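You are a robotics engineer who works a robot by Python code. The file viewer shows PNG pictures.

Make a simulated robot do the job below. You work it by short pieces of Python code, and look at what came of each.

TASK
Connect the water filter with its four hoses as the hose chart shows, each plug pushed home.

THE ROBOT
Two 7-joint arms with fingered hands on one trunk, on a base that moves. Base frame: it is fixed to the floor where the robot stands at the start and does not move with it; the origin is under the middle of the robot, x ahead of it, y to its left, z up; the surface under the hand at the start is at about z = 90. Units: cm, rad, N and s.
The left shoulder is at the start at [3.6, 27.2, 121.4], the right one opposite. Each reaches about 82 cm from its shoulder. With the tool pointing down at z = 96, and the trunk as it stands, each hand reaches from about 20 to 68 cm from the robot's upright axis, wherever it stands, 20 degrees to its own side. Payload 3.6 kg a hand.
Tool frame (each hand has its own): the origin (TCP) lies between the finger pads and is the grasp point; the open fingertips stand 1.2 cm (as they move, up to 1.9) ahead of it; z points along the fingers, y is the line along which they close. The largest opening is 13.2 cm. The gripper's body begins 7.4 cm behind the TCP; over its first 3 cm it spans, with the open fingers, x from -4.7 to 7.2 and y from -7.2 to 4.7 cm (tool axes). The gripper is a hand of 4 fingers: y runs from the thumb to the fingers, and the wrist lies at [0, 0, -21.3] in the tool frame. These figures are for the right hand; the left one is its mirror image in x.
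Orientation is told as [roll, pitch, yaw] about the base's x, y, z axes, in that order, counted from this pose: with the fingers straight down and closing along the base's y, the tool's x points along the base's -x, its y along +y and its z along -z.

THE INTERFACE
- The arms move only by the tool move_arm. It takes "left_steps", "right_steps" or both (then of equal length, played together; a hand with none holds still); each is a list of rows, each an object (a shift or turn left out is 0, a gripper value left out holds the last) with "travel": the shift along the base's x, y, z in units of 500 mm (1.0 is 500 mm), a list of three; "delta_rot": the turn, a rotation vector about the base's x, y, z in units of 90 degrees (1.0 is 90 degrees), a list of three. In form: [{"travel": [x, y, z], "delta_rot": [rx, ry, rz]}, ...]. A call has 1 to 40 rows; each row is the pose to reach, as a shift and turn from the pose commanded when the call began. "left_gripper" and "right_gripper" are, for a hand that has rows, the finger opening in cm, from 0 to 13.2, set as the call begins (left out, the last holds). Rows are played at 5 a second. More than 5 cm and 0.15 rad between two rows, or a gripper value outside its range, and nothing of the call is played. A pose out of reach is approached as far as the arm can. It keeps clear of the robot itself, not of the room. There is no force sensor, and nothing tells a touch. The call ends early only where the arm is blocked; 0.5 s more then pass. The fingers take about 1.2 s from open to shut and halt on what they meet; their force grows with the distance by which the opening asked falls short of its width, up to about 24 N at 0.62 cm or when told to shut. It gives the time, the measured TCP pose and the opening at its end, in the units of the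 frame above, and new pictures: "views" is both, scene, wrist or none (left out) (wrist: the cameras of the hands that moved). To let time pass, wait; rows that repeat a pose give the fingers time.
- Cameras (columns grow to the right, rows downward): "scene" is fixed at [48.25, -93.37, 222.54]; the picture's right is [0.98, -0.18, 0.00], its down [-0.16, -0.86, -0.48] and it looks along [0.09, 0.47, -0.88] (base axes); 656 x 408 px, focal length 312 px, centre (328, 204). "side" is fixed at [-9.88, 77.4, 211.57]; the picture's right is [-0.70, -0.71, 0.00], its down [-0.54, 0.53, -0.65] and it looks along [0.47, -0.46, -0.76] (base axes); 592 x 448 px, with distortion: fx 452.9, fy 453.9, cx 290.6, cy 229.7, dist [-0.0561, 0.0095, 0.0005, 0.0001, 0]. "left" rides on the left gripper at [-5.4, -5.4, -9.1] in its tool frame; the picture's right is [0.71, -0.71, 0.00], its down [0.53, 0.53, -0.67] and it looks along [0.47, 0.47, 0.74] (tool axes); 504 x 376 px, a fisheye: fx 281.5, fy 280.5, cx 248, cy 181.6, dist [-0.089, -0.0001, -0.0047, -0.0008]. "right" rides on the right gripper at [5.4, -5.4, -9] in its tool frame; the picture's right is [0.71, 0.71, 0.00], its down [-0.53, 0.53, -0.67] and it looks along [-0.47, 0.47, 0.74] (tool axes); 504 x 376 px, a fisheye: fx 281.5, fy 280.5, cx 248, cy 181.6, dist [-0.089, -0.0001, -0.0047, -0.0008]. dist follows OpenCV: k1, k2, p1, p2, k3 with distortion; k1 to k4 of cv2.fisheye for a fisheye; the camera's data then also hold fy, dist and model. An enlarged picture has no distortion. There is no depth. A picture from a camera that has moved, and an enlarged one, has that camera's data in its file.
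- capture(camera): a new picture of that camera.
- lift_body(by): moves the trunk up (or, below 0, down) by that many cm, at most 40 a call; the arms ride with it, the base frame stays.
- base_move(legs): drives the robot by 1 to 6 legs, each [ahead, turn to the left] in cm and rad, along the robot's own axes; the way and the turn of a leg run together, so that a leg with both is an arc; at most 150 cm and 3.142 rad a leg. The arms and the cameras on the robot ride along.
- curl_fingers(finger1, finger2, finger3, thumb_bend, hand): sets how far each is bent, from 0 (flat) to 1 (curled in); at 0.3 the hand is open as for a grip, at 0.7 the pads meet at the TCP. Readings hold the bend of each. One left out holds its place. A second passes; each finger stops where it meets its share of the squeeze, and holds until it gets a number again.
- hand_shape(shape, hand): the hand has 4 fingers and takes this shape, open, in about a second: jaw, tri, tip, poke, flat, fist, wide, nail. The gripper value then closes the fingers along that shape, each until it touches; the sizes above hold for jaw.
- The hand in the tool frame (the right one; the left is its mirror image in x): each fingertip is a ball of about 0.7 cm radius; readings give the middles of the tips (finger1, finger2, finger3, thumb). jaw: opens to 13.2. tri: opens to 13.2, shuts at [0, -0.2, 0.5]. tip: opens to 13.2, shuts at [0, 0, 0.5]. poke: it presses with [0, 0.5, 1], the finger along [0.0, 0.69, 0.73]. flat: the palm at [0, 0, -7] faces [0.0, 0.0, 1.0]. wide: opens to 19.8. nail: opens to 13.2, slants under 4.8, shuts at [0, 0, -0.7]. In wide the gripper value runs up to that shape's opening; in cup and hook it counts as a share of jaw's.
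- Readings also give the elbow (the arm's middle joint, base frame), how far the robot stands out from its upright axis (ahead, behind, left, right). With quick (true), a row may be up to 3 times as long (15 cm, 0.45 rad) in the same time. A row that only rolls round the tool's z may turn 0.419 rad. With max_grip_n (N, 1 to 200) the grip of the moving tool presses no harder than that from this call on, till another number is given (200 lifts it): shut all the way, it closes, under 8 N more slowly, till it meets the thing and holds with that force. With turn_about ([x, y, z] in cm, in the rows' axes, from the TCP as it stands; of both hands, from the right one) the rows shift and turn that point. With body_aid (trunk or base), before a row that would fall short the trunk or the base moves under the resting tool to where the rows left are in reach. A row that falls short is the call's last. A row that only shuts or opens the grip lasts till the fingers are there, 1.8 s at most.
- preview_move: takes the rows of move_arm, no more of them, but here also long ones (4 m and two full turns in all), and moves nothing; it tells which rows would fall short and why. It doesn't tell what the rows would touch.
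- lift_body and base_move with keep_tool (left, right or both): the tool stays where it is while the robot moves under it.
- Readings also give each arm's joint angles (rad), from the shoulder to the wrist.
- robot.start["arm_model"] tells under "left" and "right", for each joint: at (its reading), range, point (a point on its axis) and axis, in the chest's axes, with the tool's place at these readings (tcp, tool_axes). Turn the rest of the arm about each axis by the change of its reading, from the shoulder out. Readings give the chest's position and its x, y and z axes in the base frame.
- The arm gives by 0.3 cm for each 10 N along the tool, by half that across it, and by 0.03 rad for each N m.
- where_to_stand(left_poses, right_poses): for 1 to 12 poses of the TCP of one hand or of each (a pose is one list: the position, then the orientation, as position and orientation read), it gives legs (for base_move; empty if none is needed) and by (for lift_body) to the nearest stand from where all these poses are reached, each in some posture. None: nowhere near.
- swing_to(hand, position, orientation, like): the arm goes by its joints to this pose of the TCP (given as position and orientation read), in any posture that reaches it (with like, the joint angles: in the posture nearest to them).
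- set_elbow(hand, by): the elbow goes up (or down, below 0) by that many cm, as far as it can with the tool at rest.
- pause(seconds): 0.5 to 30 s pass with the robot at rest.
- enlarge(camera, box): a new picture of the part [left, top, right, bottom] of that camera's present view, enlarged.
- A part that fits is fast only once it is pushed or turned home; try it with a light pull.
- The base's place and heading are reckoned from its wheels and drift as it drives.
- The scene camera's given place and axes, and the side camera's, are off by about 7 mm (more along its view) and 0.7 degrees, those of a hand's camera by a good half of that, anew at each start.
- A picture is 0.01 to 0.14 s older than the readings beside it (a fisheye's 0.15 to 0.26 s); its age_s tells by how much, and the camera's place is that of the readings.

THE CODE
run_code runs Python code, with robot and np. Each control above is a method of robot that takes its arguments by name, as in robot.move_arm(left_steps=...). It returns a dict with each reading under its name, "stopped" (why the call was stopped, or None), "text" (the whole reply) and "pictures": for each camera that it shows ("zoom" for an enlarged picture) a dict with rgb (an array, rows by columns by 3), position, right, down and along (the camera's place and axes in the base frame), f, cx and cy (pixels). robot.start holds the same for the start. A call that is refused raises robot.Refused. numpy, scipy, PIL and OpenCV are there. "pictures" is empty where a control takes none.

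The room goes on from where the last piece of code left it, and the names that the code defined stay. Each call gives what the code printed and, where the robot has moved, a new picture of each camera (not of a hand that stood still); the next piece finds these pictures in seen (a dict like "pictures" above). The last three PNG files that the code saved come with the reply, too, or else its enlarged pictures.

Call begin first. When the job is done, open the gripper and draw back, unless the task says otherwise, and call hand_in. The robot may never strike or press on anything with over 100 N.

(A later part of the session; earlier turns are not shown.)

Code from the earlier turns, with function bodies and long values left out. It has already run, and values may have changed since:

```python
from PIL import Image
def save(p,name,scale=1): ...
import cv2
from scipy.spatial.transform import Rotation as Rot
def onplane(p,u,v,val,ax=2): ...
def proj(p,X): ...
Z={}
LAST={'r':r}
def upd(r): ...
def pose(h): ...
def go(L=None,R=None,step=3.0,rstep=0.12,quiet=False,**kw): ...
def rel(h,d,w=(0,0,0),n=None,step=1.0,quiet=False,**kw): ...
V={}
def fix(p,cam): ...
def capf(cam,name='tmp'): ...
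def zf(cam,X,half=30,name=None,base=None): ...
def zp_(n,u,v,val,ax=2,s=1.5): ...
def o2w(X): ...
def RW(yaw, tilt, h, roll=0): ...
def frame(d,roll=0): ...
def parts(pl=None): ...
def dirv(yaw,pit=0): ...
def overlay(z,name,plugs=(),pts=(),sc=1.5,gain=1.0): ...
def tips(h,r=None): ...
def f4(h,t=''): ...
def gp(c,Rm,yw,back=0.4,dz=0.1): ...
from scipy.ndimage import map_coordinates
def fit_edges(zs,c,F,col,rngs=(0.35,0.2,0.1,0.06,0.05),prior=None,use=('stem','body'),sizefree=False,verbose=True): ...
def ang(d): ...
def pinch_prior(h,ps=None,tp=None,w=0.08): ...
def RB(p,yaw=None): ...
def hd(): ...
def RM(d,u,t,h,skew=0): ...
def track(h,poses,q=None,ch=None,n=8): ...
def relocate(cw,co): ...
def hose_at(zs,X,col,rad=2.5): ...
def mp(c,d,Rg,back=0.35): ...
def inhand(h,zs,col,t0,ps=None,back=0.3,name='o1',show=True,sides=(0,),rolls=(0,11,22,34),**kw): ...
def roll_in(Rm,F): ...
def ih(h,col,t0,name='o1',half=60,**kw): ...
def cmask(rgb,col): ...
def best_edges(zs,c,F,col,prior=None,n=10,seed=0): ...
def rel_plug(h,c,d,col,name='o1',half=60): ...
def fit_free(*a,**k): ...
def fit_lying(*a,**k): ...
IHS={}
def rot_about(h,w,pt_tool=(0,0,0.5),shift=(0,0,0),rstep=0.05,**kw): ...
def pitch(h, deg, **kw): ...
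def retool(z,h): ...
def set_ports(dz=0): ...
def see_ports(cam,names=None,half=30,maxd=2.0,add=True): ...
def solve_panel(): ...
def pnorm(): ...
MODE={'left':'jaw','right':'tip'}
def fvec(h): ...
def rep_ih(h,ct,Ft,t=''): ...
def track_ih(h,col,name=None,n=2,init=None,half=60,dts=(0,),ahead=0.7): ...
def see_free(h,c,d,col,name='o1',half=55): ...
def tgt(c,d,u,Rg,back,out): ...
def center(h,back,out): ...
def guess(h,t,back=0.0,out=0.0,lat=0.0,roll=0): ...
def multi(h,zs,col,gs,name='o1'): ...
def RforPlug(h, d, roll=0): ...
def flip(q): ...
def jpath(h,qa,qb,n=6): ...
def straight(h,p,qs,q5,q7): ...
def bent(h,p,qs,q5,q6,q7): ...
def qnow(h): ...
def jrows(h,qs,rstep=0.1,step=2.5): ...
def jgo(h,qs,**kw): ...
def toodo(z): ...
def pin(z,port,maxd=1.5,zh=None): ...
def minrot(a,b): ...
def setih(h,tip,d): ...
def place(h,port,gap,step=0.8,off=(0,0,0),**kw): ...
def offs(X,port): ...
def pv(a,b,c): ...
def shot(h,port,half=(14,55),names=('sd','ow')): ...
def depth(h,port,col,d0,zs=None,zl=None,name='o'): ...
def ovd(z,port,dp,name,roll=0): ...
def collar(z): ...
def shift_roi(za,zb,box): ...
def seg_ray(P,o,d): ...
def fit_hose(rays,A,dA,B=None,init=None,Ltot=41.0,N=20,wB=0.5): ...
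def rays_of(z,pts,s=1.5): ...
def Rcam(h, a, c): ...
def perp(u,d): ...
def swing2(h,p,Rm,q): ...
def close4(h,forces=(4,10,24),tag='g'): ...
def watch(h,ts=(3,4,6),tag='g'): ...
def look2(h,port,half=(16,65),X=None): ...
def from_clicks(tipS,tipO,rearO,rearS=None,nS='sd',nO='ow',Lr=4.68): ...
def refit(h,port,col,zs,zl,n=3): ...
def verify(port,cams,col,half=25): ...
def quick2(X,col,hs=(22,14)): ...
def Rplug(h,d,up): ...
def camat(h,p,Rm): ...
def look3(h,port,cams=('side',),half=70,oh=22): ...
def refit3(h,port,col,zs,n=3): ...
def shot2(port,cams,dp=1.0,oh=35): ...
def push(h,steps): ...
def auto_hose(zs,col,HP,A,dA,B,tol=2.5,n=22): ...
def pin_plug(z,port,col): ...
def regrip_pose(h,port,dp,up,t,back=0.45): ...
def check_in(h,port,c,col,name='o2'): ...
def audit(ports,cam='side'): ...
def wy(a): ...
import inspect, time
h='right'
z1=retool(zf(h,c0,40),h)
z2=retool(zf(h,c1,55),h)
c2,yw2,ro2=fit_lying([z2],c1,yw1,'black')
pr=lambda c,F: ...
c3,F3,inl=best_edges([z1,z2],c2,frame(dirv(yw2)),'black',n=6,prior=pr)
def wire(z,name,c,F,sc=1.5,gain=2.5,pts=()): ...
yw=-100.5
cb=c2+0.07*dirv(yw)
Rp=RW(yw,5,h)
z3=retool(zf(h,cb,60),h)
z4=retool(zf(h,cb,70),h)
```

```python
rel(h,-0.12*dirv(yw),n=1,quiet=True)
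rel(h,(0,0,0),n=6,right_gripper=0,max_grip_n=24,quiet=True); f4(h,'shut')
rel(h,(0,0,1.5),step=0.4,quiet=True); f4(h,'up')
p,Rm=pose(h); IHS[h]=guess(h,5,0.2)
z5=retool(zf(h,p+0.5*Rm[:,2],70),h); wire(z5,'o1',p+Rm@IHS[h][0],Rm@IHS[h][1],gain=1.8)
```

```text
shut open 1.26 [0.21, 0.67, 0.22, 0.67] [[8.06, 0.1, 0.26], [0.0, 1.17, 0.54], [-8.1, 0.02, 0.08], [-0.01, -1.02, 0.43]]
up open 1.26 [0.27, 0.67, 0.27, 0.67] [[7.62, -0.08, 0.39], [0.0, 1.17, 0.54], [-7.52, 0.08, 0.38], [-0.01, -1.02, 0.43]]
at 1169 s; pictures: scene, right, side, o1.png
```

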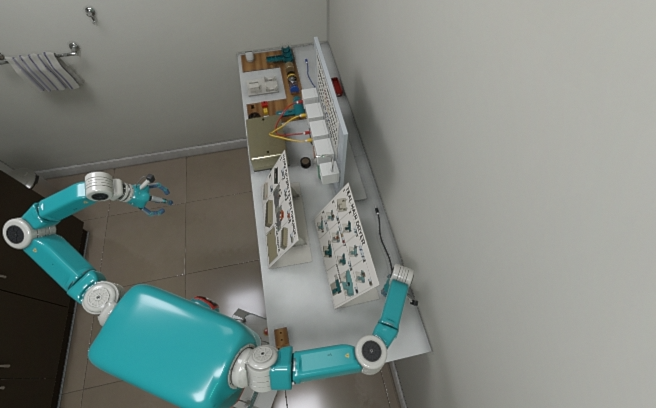

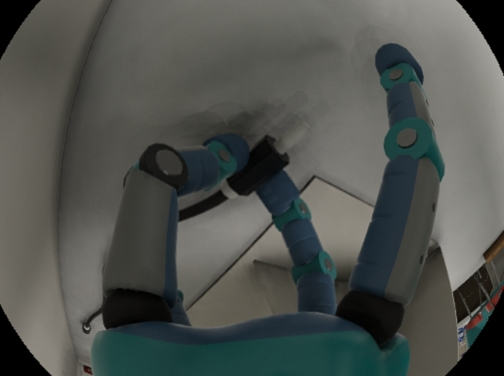

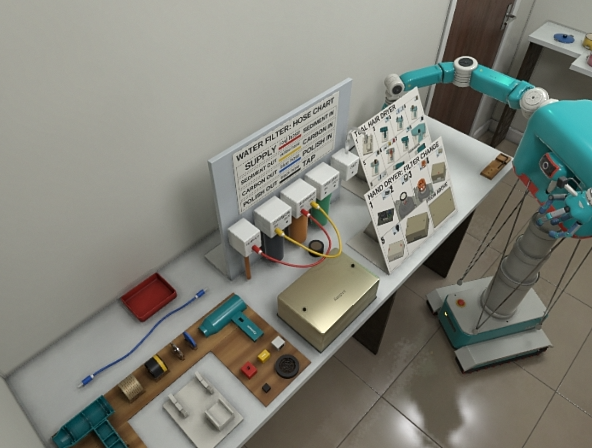

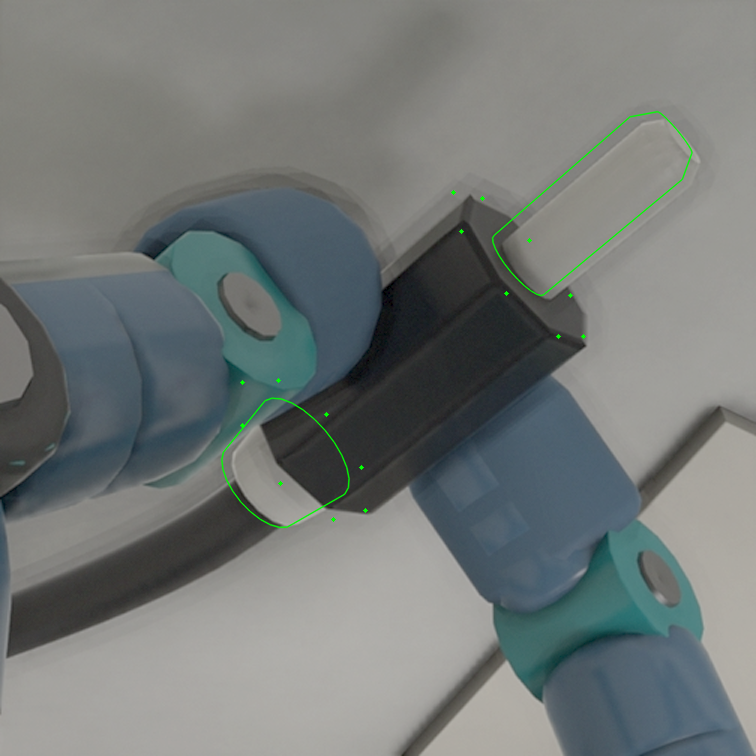

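```python
def shot(h,box=(190,95,320,225),g=1.8):
    z=robot.enlarge(camera=h,box=list(box))['pictures']['zoom']; return (np.clip(np.array(z['rgb'])/255.,0,1)**(1/g)*255).astype(np.uint8)
ims=[shot(h)]
upd(robot.curl_fingers(finger1=0,finger3=0,hand=h)); f4(h,'curl'); ims.append(shot(h))
upd(robot.pause(seconds=3)); f4(h,'3s'); ims.append(shot(h))
Image.fromarray(np.hstack(ims)).save('g.png')
print(LAST['r']['text'][:1500])
```

```text
curl open 8.25 [0.05, 0.67, 0.05, 0.67] [[9.55, 0.02, -0.93], [0.0, 1.17, 0.54], [-9.54, -0.04, -0.79], [-0.01, -1.02, 0.43]]
3s open 8.56 [0.0, 0.67, 0.0, 0.67] [[9.89, 0.0, -1.21], [0.0, 1.17, 0.54], [-9.79, -0.08, -1.1], [-0.01, -1.02, 0.43]]
clock: 1176.9
left_position: [-5.55, -27.17, 123.92]
left_orientation: [-0.391, -0.363, 1.203]
left_opening: 5.03
left_shape: jaw
left_bend: [0.55, 0.55, 0.55, 0.54]
left_fingertips: [[-3.19, -0.08, 0.57], [0.03, 3.09, 0.57], [3.12, -0.04, 0.56], [0.0, -3.25, 0.48]]
left_joint angles: [1.644, 1.648, -0.965, 2.075, -1.107, 1.382, -0.564]
left_elbow: [-41.79, -36.56, 131.8]
right_position: [74.14, -67.07, 92.93]
right_orientation: [0.0, 0.089, 1.383]
right_opening: 8.56
right_shape: fingers
right_bend: [0.0, 0.67, 0.0, 0.67]
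right_fingertips: [[9.89, 0.0, -1.21], [0.0, 1.17, 0.54], [-9.79, -0.08, -1.1], [-0.01, -1.02, 0.43]]
right_joint angles: [0.925, 1.4, -1.033, 1.171, -1.534, 1.484, 1.208]
right_elbow: [56.88, -87.89, 118.81]
trunk travel left (down, up): [-46.5, 21.1]
robot x, y, heading: [-0.75, -75.65, 1.053]
stands out: [55.0, 25.0, 62.5, 69.8]
chest position: [-0.31, -75.47, 118.63]
chest axes: [[0.4959, 0.8682, -0.018], [-0.8683, 0.496, 0.0], [0.009, 0.0156, 0.9998]]
at 1177 s; pictures: scene, right, side, g.png
```

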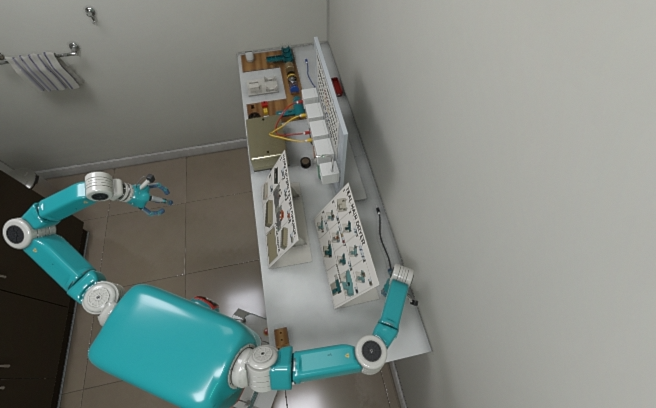

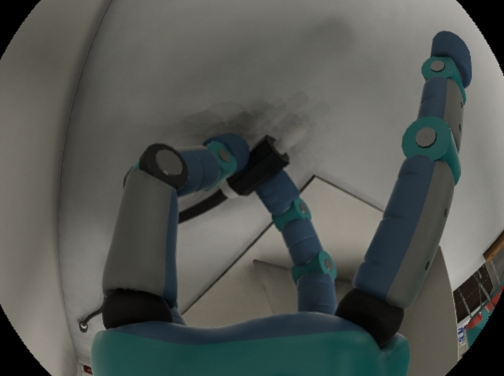

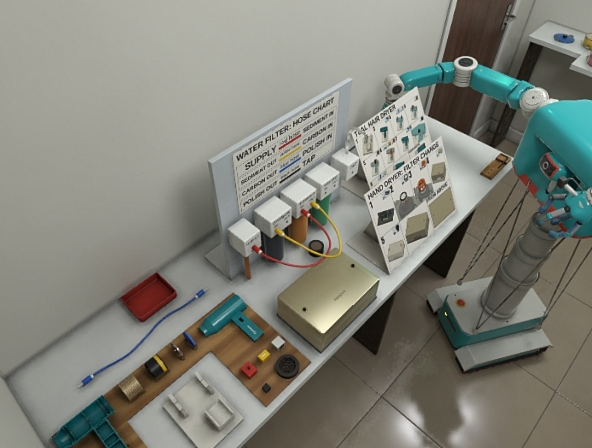

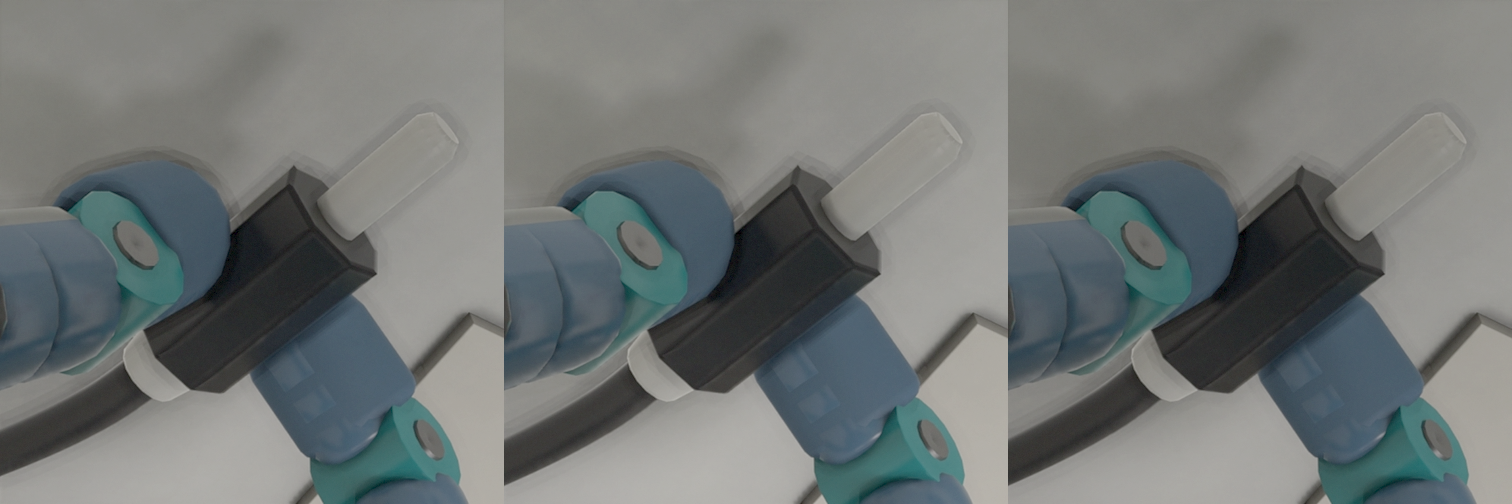

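```python
Rq=RW(wy(-90),0,h)
track(h,[((73,-86,94),Rq),((73,-92,91),Rq)])
go(R=(np.array([73.2,-86,94.]),Rq),step=1.2); f4(h)
save(capf(h,'ri'),'right.png',2); save(capf('scene','sc'),'scene.png',2)
Image.fromarray(shot(h)).save('g.png')
```

```text
right [ 73 -86  94] [ 0.52  1.96 -1.13  1.52 -1.09  1.03  0.74] err 0.0 margin 0.55 elbow [  52. -101.  129.] wrist [ 73. -86. 115.]
right [ 73 -92  91] [ 0.42  1.99 -1.25  1.49 -0.94  0.88  0.54] err 0.0 margin 0.55 elbow [  51. -101.  129.] wrist [ 73. -92. 112.]
right [ 73.16 -86.06  94.08] [-0.1, -0.5, 88.1] open 8.56 q [0.48, 1.96, -1.09, 1.52, -1.08, 1.02, 0.73] elb [52.0, -101.0, 129.0]
 open 8.56 [0.0, 0.67, 0.0, 0.67] [[9.89, 0.0, -1.21], [0.0, 1.17, 0.54], [-9.79, -0.08, -1.1], [-0.01, -1.02, 0.43]]
at 1181 s; pictures: scene, right, side, right.png, scene.png, g.png
```

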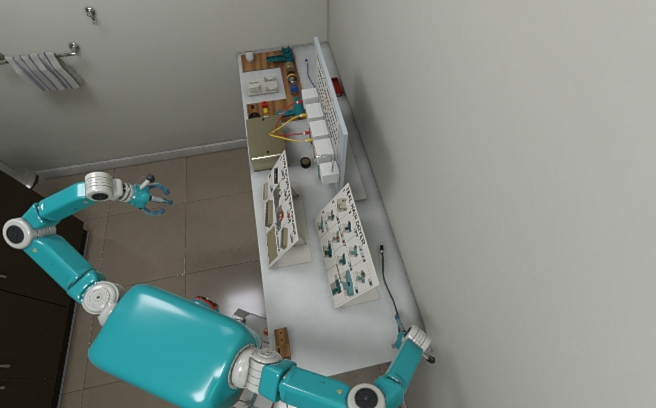

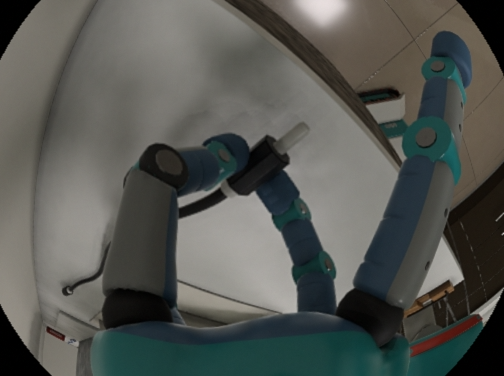

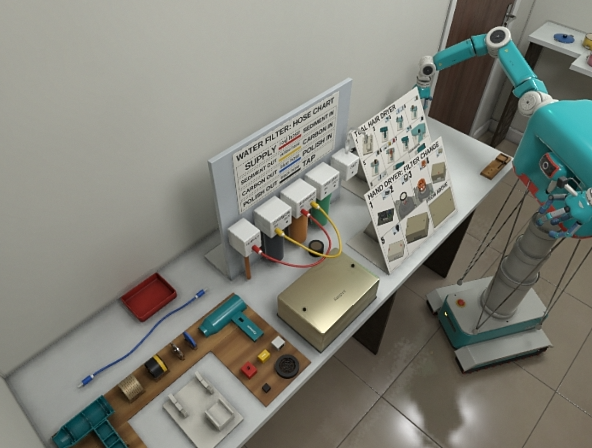

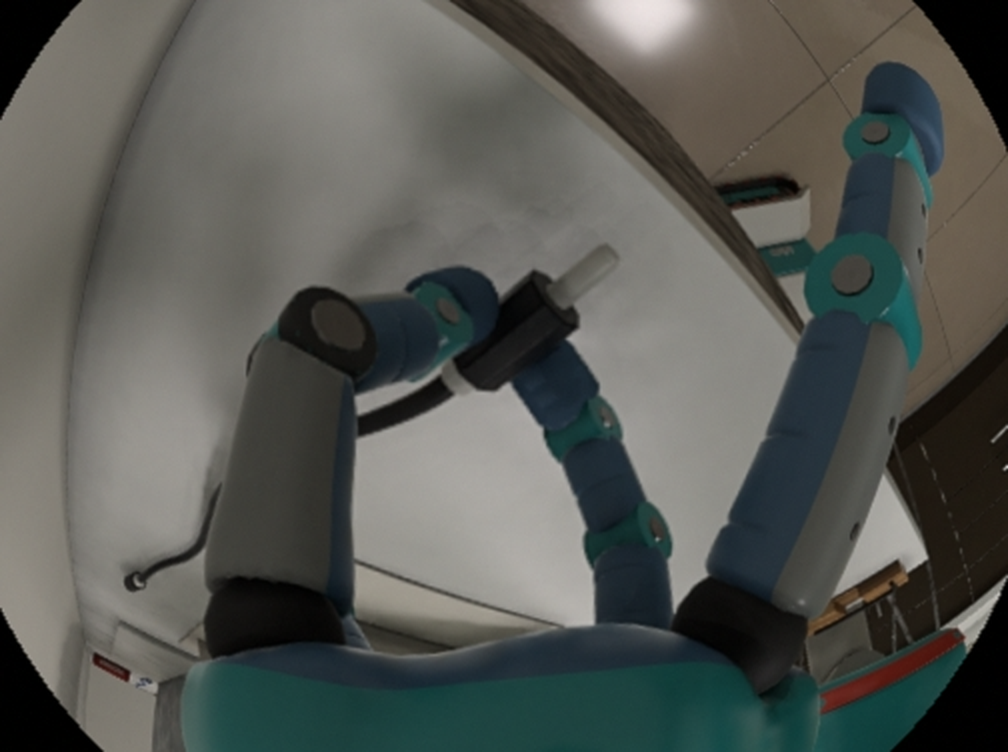

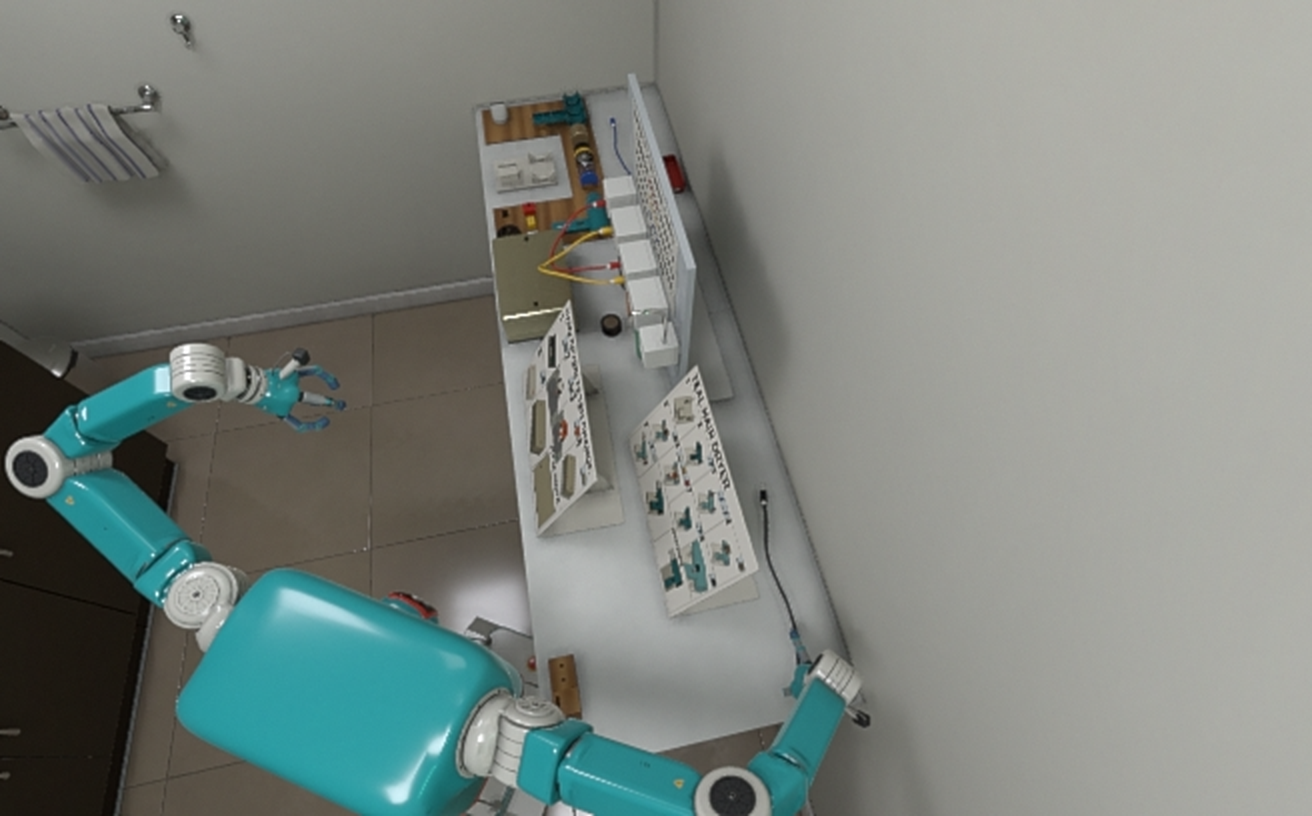

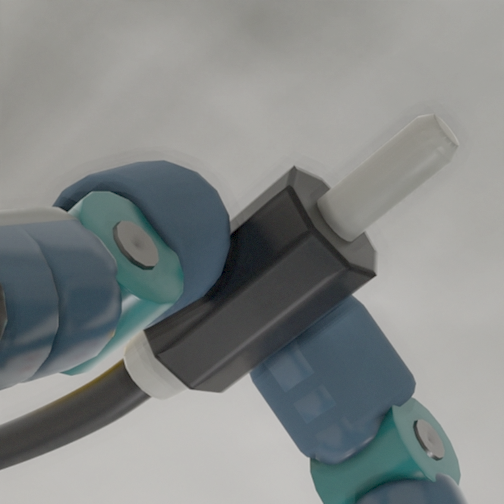

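```python
z=retool(fix(robot.enlarge(camera=h,box=[260,30,400,170])['pictures']['zoom'],h),h); Z['e']=z
wire(z,'o1',pose(h)[0]+pose(h)[1]@IHS[h][0],pose(h)[1]@IHS[h][1],gain=1.5,pts=[(x,y,90) for x in (66,68,70,72,74,76) for y in (-91,-92,-93)])
print(z['position'])
for u,v in ((470,25),(700,230),(795,335),(925,560)): print(onplane(V['ri'],u/2,v/2,90))
```

```text
[ 78.65 -91.79 103.02]
[ 78.03 -90.23  90.  ]
[ 69.88 -90.5   90.  ]
[ 64.08 -90.9   90.  ]
[ 24.59 -91.98  90.  ]
at 1181 s; pictures: o1.png
```

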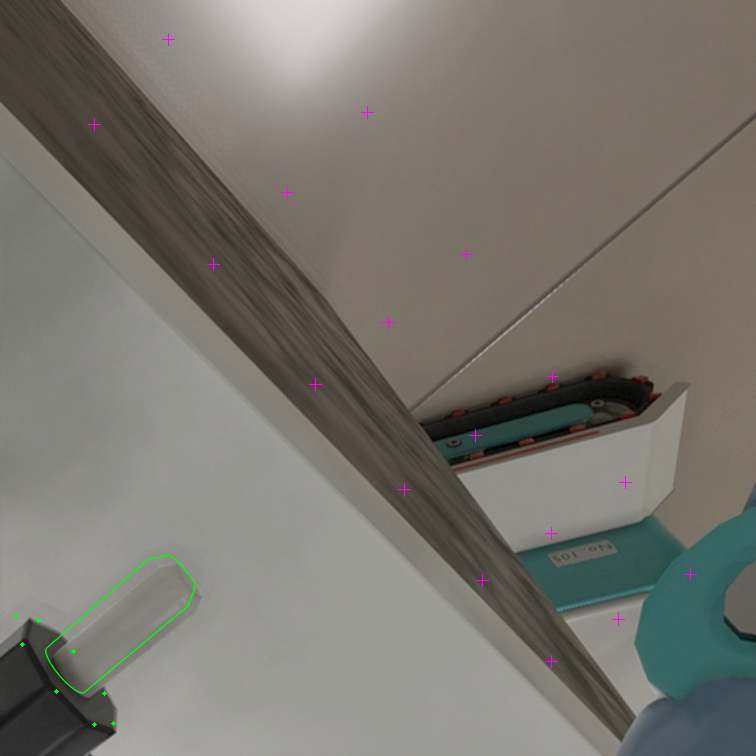

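```python
E=np.array([zp_('e',u,v,90) for u,v in ((2,153),(300,450),(600,750))]); print(E)
ed=(E[0]-E[2]); ed/=np.linalg.norm(ed); ywE=np.degrees(np.arctan2(ed[1],ed[0]))-90; print(ywE)
E0=E[0]+ed*((73.2-E[0][0])/ed[0]); print(E0)
Rq=RW(ywE,0,h)
def pin_at(e,hh,R_): return E0+e*dirv(ywE)+[0,0,hh]-0.5*R_[:,2]
go(R=(pin_at(1.0,1.5,Rq),Rq),step=0.8)
print(tips(h).round(2))
z=retool(zf(h,E0+[0,-1,0.7],75),h); Z['e']=z
wire(z,'o1',pose(h)[0]+pose(h)[1]@IHS[h][0],pose(h)[1]@IHS[h][1],gain=1.5,pts=[E0+k*ed for k in range(-4,5)])
```

```text
[[ 76.53 -90.16  90.  ]
 [ 71.45 -90.38  90.  ]
 [ 63.83 -90.71  90.  ]]
-87.5080177135237
[ 73.2 -90.3  90. ]
right [ 73.35 -91.13  91.98] [-0.1, 0.0, 92.4] open 8.56 q [0.4, 1.99, -1.19, 1.48, -0.95, 0.92, 0.48] elb [51.0, -101.0, 130.0]
[[  73.76 -101.01   93.19]
 [  72.18  -91.18   91.44]
 [  73.03  -81.35   93.08]
 [  74.37  -91.08   91.55]]
at 1183 s; pictures: scene, right, side, o1.png
```

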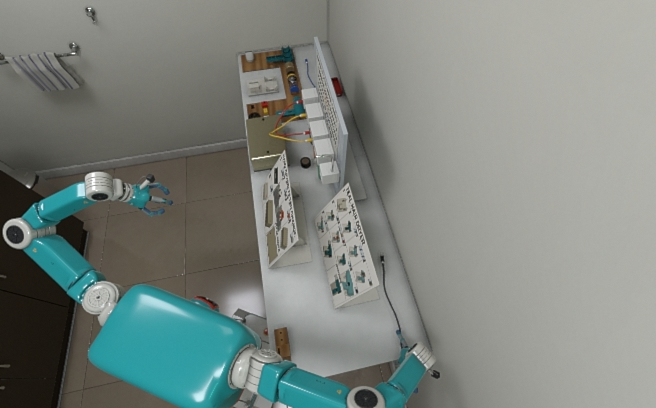

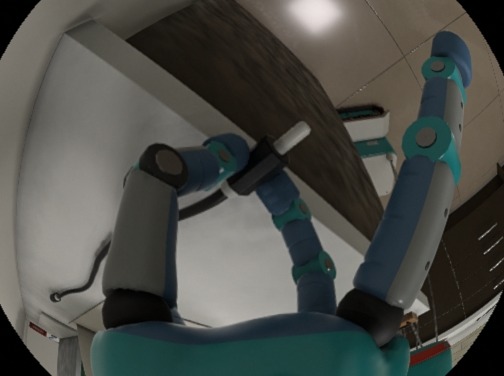

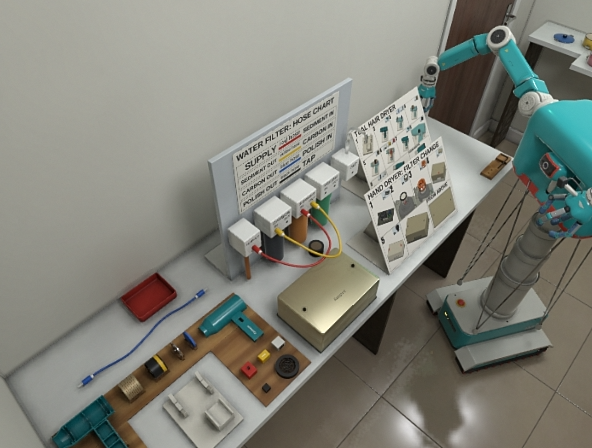

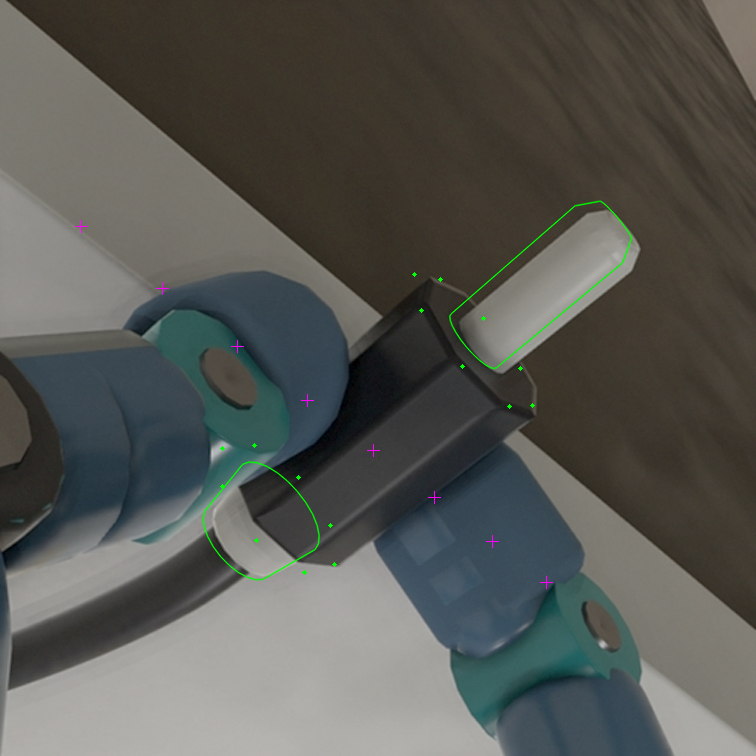

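```python
def pinch_rel():
    p,Rm=pose(h); X=p+0.5*Rm[:,2]; return round((X-E0)@dirv(ywE),2),round(X[2]-90,2)
rel(h,0.68*dirv(ywE),step=0.3,quiet=True); print(pinch_rel())
rel(h,(0,0,0),n=5,max_grip_n=7,quiet=True); f4(h,'7N')
ims=[shot(h)]
for dz in (-0.95,-0.25,-0.25):
    rel(h,(0,0,dz),step=0.15,quiet=True); print(pinch_rel()); f4(h); ims.append(shot(h))
Image.fromarray(np.hstack(ims)).save('g.png')
```

```text
(np.float64(1.71), np.float64(1.46))
7N open 8.61 [0.0, 0.67, 0.0, 0.67] [[9.89, 0.0, -1.21], [0.0, 1.17, 0.54], [-9.79, -0.08, -1.1], [-0.04, -1.15, 0.42]]
(np.float64(1.57), np.float64(0.47))
 open 8.61 [0.0, 0.67, 0.0, 0.67] [[9.89, 0.0, -1.21], [0.0, 1.17, 0.54], [-9.79, -0.08, -1.1], [-0.04, -1.15, 0.42]]
(np.float64(1.59), np.float64(0.18))
 open 8.61 [0.0, 0.67, 0.0, 0.67] [[9.89, 0.0, -1.21], [0.0, 1.17, 0.54], [-9.79, -0.08, -1.1], [-0.04, -1.15, 0.42]]
(np.float64(1.59), np.float64(0.14))
 open 8.61 [0.0, 0.67, 0.0, 0.67] [[9.89, 0.0, -1.21], [0.0, 1.17, 0.54], [-9.79, -0.08, -1.1], [-0.04, -1.15, 0.42]]
at 1189 s; pictures: scene, right, side
```

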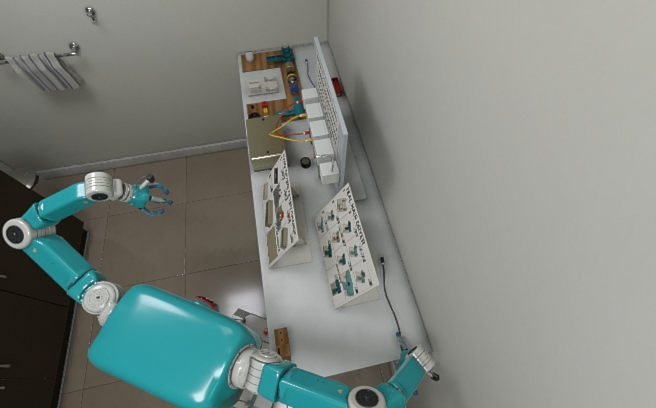

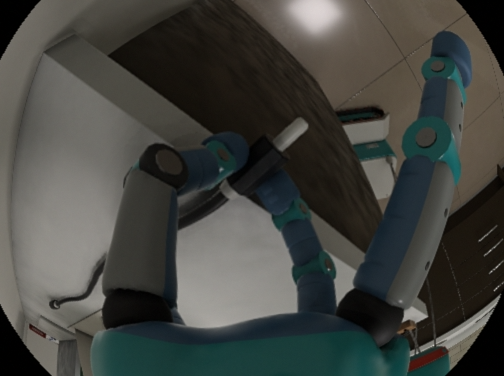

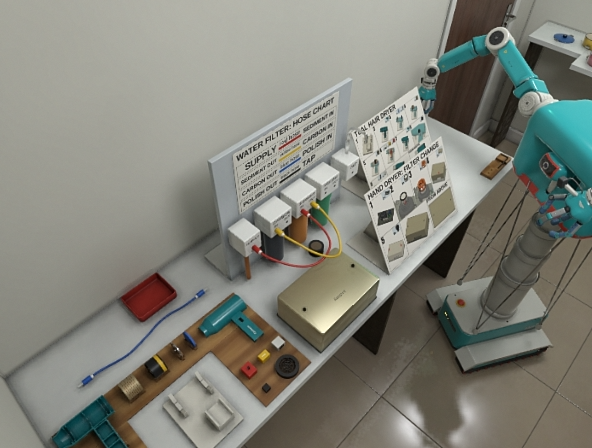

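```python
Image.fromarray(np.hstack(ims)).save('g2.png')
z=retool(zf(h,pose(h)[0]+0.5*pose(h)[1][:,2],70),h); Z['e']=z
wire(z,'o1',pose(h)[0]+pose(h)[1]@IHS[h][0],pose(h)[1]@IHS[h][1],gain=1.8,pts=[E0+k*ed for k in range(-4,5)])
```

```text
at 1189 s; pictures: o1.png
```

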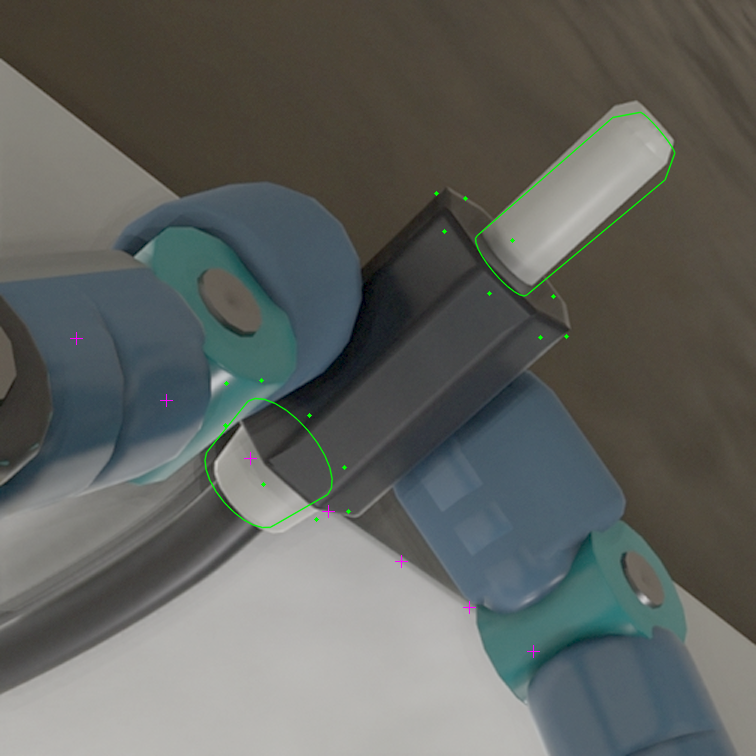

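```python
from scipy.optimize import minimize
def medges(o):
    # visible edge segments of the plug for a camera at o (plug frame); returns (P, T, weight)
    R_=0.79; hh=1.29; ch=0.04; P=[];T=[];W=[]
    an=np.pi/8+np.arange(8)*np.pi/4; vx=np.c_[np.zeros(8),R_*np.cos(an),R_*np.sin(an)]
    fn=np.c_[np.zeros(8),np.cos(an+np.pi/8),np.sin(an+np.pi/8)]; fv=(fn@o-R_*np.cos(np.pi/8))>0
    ex=np.array([1.,0,0])
    def seg(a,b,n,w):
        for s in (np.arange(n)+.5)/n: P.append(a+(b-a)*s); T.append((b-a)/np.linalg.norm(b-a)); W.append(w)
    for k in range(8):
        if fv[k] or fv[k-1]: seg(vx[k]-(hh-.15)*ex,vx[k]+(hh-.15)*ex,10,0.6 if (fv[k] and fv[k-1]) else 1.0)
        for sg in (1,-1):
            ev=sg*o[0]>hh
            if fv[k] or ev: seg(vx[k]*.98+sg*(hh-ch/2)*ex,vx[(k+1)%8]*.98+sg*(hh-ch/2)*ex,4,1.0)
    def cone(x0,r0,x1,r1,n,w):
        D=np.hypot(o[1],o[2]); a0=np.arctan2(o[2],o[1]); k=(r1-r0)/(x1-x0); ca=np.clip((r0+k*(o[0]-x0))/D,-1,1); da=np.arccos(ca)
        for a in (a0+da,a0-da): e=np.array([0,np.cos(a),np.sin(a)]); seg(x0*ex+r0*e,x1*ex+r1*e,n,w)
        return a0,da
    def arc(x,r,a,b,n,w):
        for t in a+(b-a)*(np.arange(n)+.5)/n: P.append(np.array([x,r*np.cos(t),r*np.sin(t)])); T.append(np.array([0,-np.sin(t),np.cos(t)])); W.append(w)
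    a0,da=cone(hh,.3175,hh+1.44,.3175,12,1.5); cone(hh+1.44,.3175,hh+1.62,.21,2,1.5)
    if o[0]>hh+1.62: arc(hh+1.62,.21,a0+np.pi/2,a0+1.5*np.pi,6,2.0)
    else: arc(hh+1.62,.21,a0-np.pi/2,a0+np.pi/2,6,2.0)
    if o[0]>hh: arc(hh,.3175,a0-da,a0+da,6,0.8)
    a0,da=cone(-hh-.6,.46,-hh,.55,4,1.0); arc(-hh-.6,.46,a0-da,a0+da,8,1.2)
    P=np.array(P);T=np.array(T);W=np.array(W)
    # self occlusion by body / stem (as cylinders)
    S=np.linspace(0.03,3.5,60)[None,:,None]; dirs=(o-P); dirs/=np.linalg.norm(dirs,axis=1)[:,None]; Q=P[:,None]+S*dirs[:,None]; rr=np.hypot(Q[...,1],Q[...,2])
    occ=((abs(Q[...,0])<hh-.06)&(rr<0.69))|((Q[...,0]>hh)&(Q[...,0]<hh+1.45)&(rr<0.28))|((Q[...,0]<-hh)&(Q[...,0]>-hh-.55)&(rr<0.42))|((Q[...,0]<-hh-.62)&(rr<0.28))
    k=~occ.any(1); return P[k],T[k],W[k]
def gprep(z,sig,blue=True):
    rgb=np.array(z['rgb']).astype(np.float32); L=np.log(rgb.mean(-1)+12); L=cv2.GaussianBlur(L,(0,0),sig)
    gx=cv2.Sobel(L,cv2.CV_32F,1,0)/8*sig; gy=cv2.Sobel(L,cv2.CV_32F,0,1)/8*sig
    return gx,gy
def gscore(zs,G,M,c,F,g0=0.03):
    tot=0
    for z,(gx,gy),(P,T,W) in zip(zs,G,M):
        X=P@F.T+c; uv=proj(z,X); t=proj(z,X+0.01*T@F.T)-uv; t/=np.linalg.norm(t,axis=1)[:,None]+1e-9
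        co=[uv[:,1]-.5,uv[:,0]-.5]; a=map_coordinates(gx,co,order=1); b=map_coordinates(gy,co,order=1)
        gn=np.abs(-a*t[:,1]+b*t[:,0]); gt=np.abs(a*t[:,0]+b*t[:,1]); g=np.maximum(gn-gt,0); tot+=(W*g/(g+g0)).sum()
    return tot
def gfit(zs,make,x0s,sc,prior=None,sigs=(0.06,0.03,0.015),keep=3):
    sc=np.array(sc,float); cand=[np.array(x,float) for x in x0s]
    for i,sg in enumerate(sigs):
        c,F=make(cand[0]); G=[gprep(z,max(1.0,sg*z['f']/((c-z['position'])@z['along']))) for z in zs]; out=[]
        for x in cand:
            c,F=make(x); M=[medges(F.T@(np.array(z['position'])-c)) for z in zs]
            f=lambda u: -gscore(zs,G,M,*make(x+u*sc))+(prior(x+u*sc) if prior else 0)
            r=minimize(f,np.zeros(len(x)),method='Nelder-Mead',options=dict(initial_simplex=np.r_[np.zeros((1,len(x))),np.eye(len(x))*sg/0.06],xatol=0.02,fatol=0.02,maxfev=350))
            out.append((r.fun,x+r.x*sc))
        out.sort(key=lambda o:o[0]); cand=[o[1] for o in out[:keep]]
    return cand[0],-out[0][0]
def wire2(z,name,c,F,sc=1.5,gain=1.8,pts=()):
    im=(np.clip(cv2.resize(np.array(z['rgb']).astype(np.uint8),None,fx=sc,fy=sc,interpolation=cv2.INTER_CUBIC)/255.,0,1)**(1/gain)*255).astype(np.uint8).copy()
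    P,T,W=medges(F.T@(np.array(z['position'])-c))
    for u,v in proj(z,P@F.T+c)*sc-0.5: cv2.circle(im,(int(round(u)),int(round(v))),1,(0,255,0),-1)
    for X in pts:
        u,v=proj(z,X)[0]*sc-0.5; cv2.drawMarker(im,(int(round(u)),int(round(v))),(255,0,255),cv2.MARKER_CROSS,12,1)
    Image.fromarray(im).save(name+'.png')
XH={}
def ihmake(h,x):
    ct,Ft=guess(h,x[0],x[1],x[2],x[3],0); Ft=Ft@Rot.from_euler('z',x[4],degrees=True).as_matrix()@Rot.from_euler('x',x[5],degrees=True).as_matrix(); return ct,Ft
def ih_black(h,ts,z=None,name='o1',back=0.25,out=0.0,rolls=(0,15,30),extra=()):
    p,Rm=pose(h); z=z or retool(zf(h,p+0.5*Rm[:,2]+Rm@guess(h,ts[0])[1][:,0]*0.6,65),h); Z['ih_'+h]=z
    tp=np.array(LAST['r'][h+'_fingertips']); lat0=((tp[1]+tp[3])/2)@np.cross([0,0,1.],fvec(h)) if MODE[h]!='jaw' else 0
    def make(x): ct,Ft=ihmake(h,x); return p+Rm@ct,Rm@Ft
    x,s=gfit([z]+list(extra),make,[(t,back,out,lat0,0,r) for t in ts for r in rolls],(3,.08,.08,.05,1.5,6),prior=lambda x:((x[3]-lat0)/0.06)**2+(x[4]/2.5)**2)
    print('ih tilt %.1f back %.2f out %.2f lat %.2f side %.1f roll %.0f'%tuple(x),'score %.1f'%s); XH[h]=x; IHS[h]=ihmake(h,x)
    if name: wire2(z,name,*make(x))
    return x
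t0=time.time(); x=ih_black(h,(10,20),z=Z['e']); print(time.time()-t0)
```

```text
ih tilt 11.2 back 0.24 out 0.06 lat 0.08 side 1.2 roll 31 score 111.7
1.1286964416503906
at 1189 s; pictures: o1.png
```

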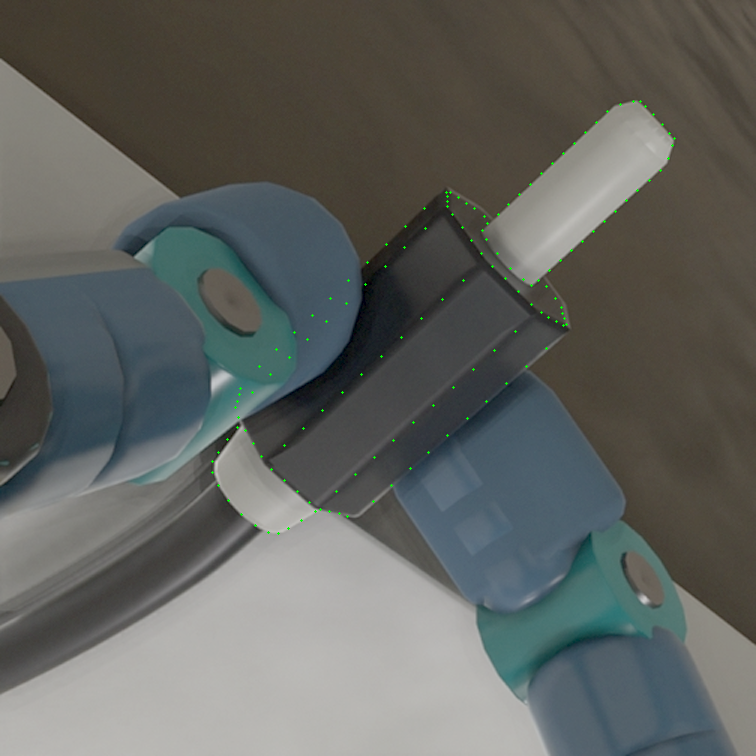

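```python
print(pinch_rel())
for dz in (0,-0.15,-0.15):
    rel(h,(0,0,dz),n=4,quiet=True); print(pinch_rel(),LAST['r']['right_fingertips'][1::2]); x=ih_black(h,(x[0],x[0]+6),back=x[1],out=x[2])
```

```text
(np.float64(1.59), np.float64(0.14))
(np.float64(1.59), np.float64(0.12)) [[0.0, 1.17, 0.54], [-0.04, -1.15, 0.42]]
ih tilt 13.1 back 0.24 out 0.05 lat 0.08 side 0.8 roll -16 score 113.3
(np.float64(1.69), np.float64(0.07)) [[0.0, 1.17, 0.54], [0.0, -1.14, 0.41]]
ih tilt 15.1 back 0.24 out 0.07 lat 0.09 side 0.7 roll -11 score 112.0
(np.float64(1.56), np.float64(-0.15)) [[0.0, 1.17, 0.54], [0.0, -1.14, 0.41]]
ih tilt 19.2 back 0.24 out 0.01 lat 0.08 side 0.9 roll 34 score 114.1
at 1192 s; pictures: scene, side, o1.png
```

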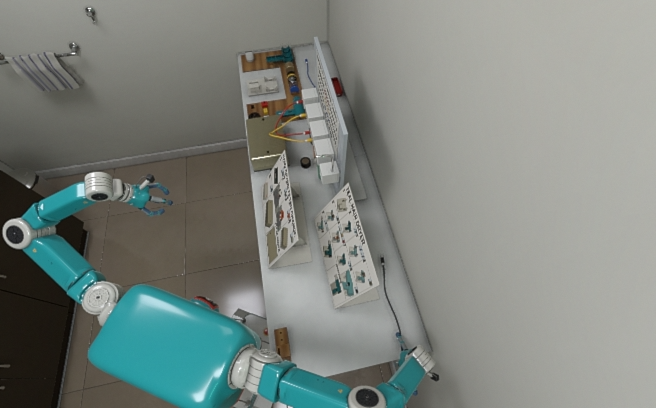

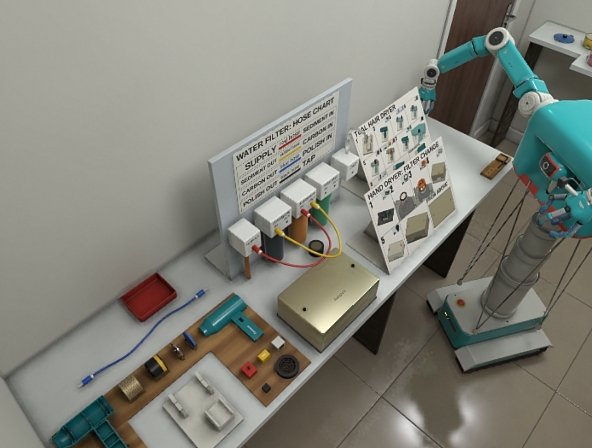

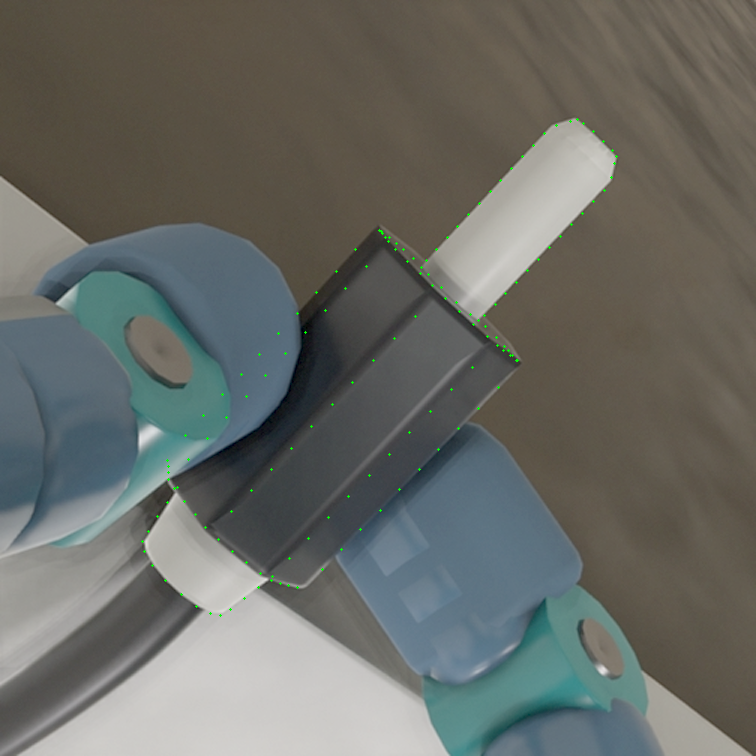

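```python
for k in range(5):
    rel(h,(0,0,-0.12),n=4,quiet=True); print(pinch_rel(),LAST['r']['right_fingertips'][1::2]); x=ih_black(h,(x[0],x[0]+6),back=x[1],out=x[2])
    if x[0]>28.5 or abs(x[2])>0.2: break
```

```text
(np.float64(1.64), np.float64(-0.44)) [[0.0, 1.17, 0.54], [0.02, -1.16, 0.5]]
ih tilt 23.9 back 0.26 out 0.01 lat 0.08 side 0.1 roll 32 score 100.8
(np.float64(1.64), np.float64(-0.34)) [[0.0, 1.17, 0.54], [0.08, -1.02, 0.5]]
ih tilt 30.3 back 0.26 out -0.01 lat 0.07 side 0.6 roll 35 score 101.0
at 1194 s; pictures: scene, side, o1.png
```

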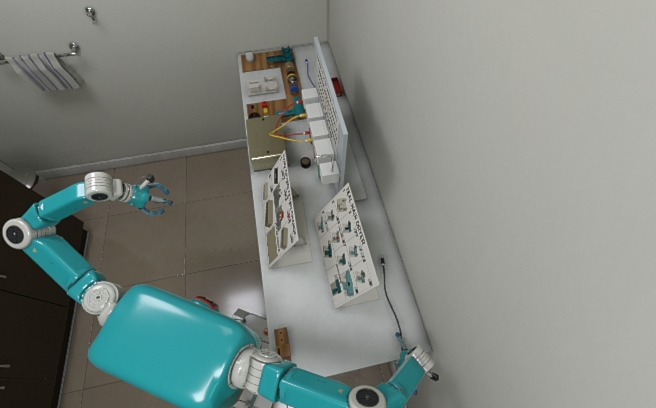

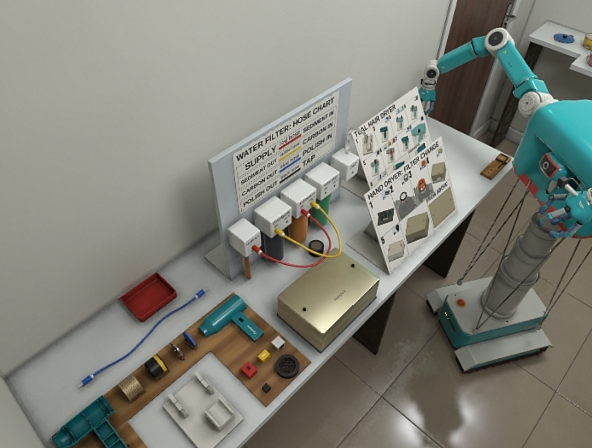

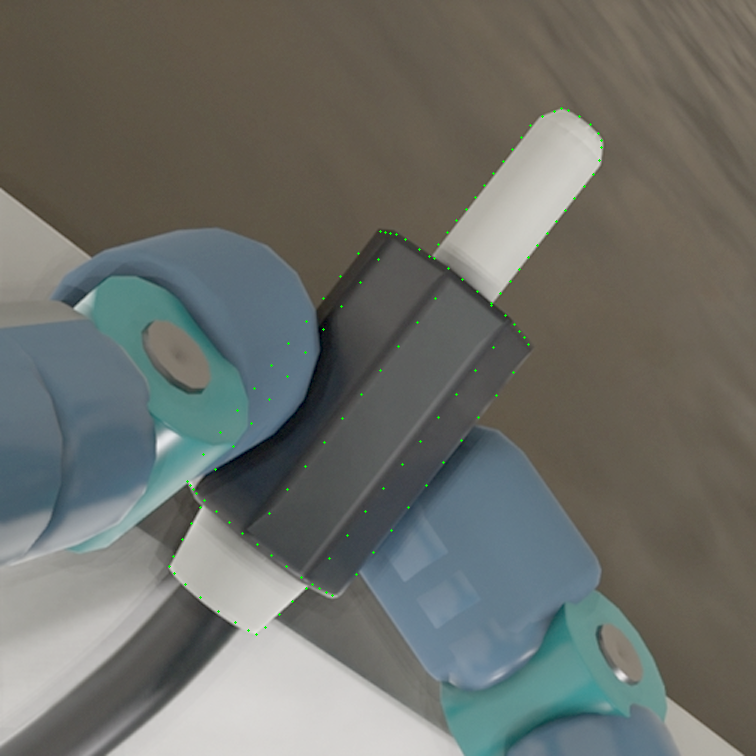

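```python
rel(h,(0,0,0),n=4,max_grip_n=24,quiet=True); f4(h,'24N')
x=ih_black(h,(x[0],),back=x[1],out=x[2])
rel(h,(0,0,4),step=0.5,quiet=True); f4(h)
x=ih_black(h,(x[0],),back=x[1],out=x[2])
go(R=(np.array([73.2,-84,100.]),RW(ywE,12,h)),step=1.2)
upd(robot.pause(seconds=5)); f4(h)
x=ih_black(h,(x[0],),back=x[1],out=x[2])
zf('scene',o2w(pose(h)[0]+[0,10,-4]),50,'zs')
```

```text
24N open 8.61 [0.0, 0.67, 0.0, 0.67] [[9.89, 0.0, -1.21], [0.0, 1.17, 0.54], [-9.79, -0.08, -1.1], [0.08, -1.02, 0.5]]
ih tilt 30.6 back 0.26 out -0.05 lat 0.05 side 0.7 roll 28 score 102.6
 open 8.61 [0.0, 0.67, 0.0, 0.67] [[9.89, 0.0, -1.21], [0.0, 1.17, 0.54], [-9.79, -0.08, -1.1], [-0.06, -1.04, 0.47]]
ih tilt 15.5 back 0.24 out 0.06 lat 0.09 side 0.7 roll 29 score 110.0
right [ 73.24 -83.99 100.14] [0.3, 12.0, 92.7] open 8.61 q [0.56, 1.88, -0.86, 1.49, -1.36, 1.46, 0.85] elb [53.0, -99.0, 128.0]
 open 8.61 [0.0, 0.67, 0.0, 0.67] [[9.89, 0.0, -1.21], [0.0, 1.17, 0.54], [-9.92, 0.04, -1.16], [-0.06, -1.04, 0.47]]
ih tilt 14.5 back 0.23 out 0.11 lat 0.10 side 1.0 roll 32 score 90.1
at 1204 s; pictures: scene, right, side, o1.png, zs.png
```

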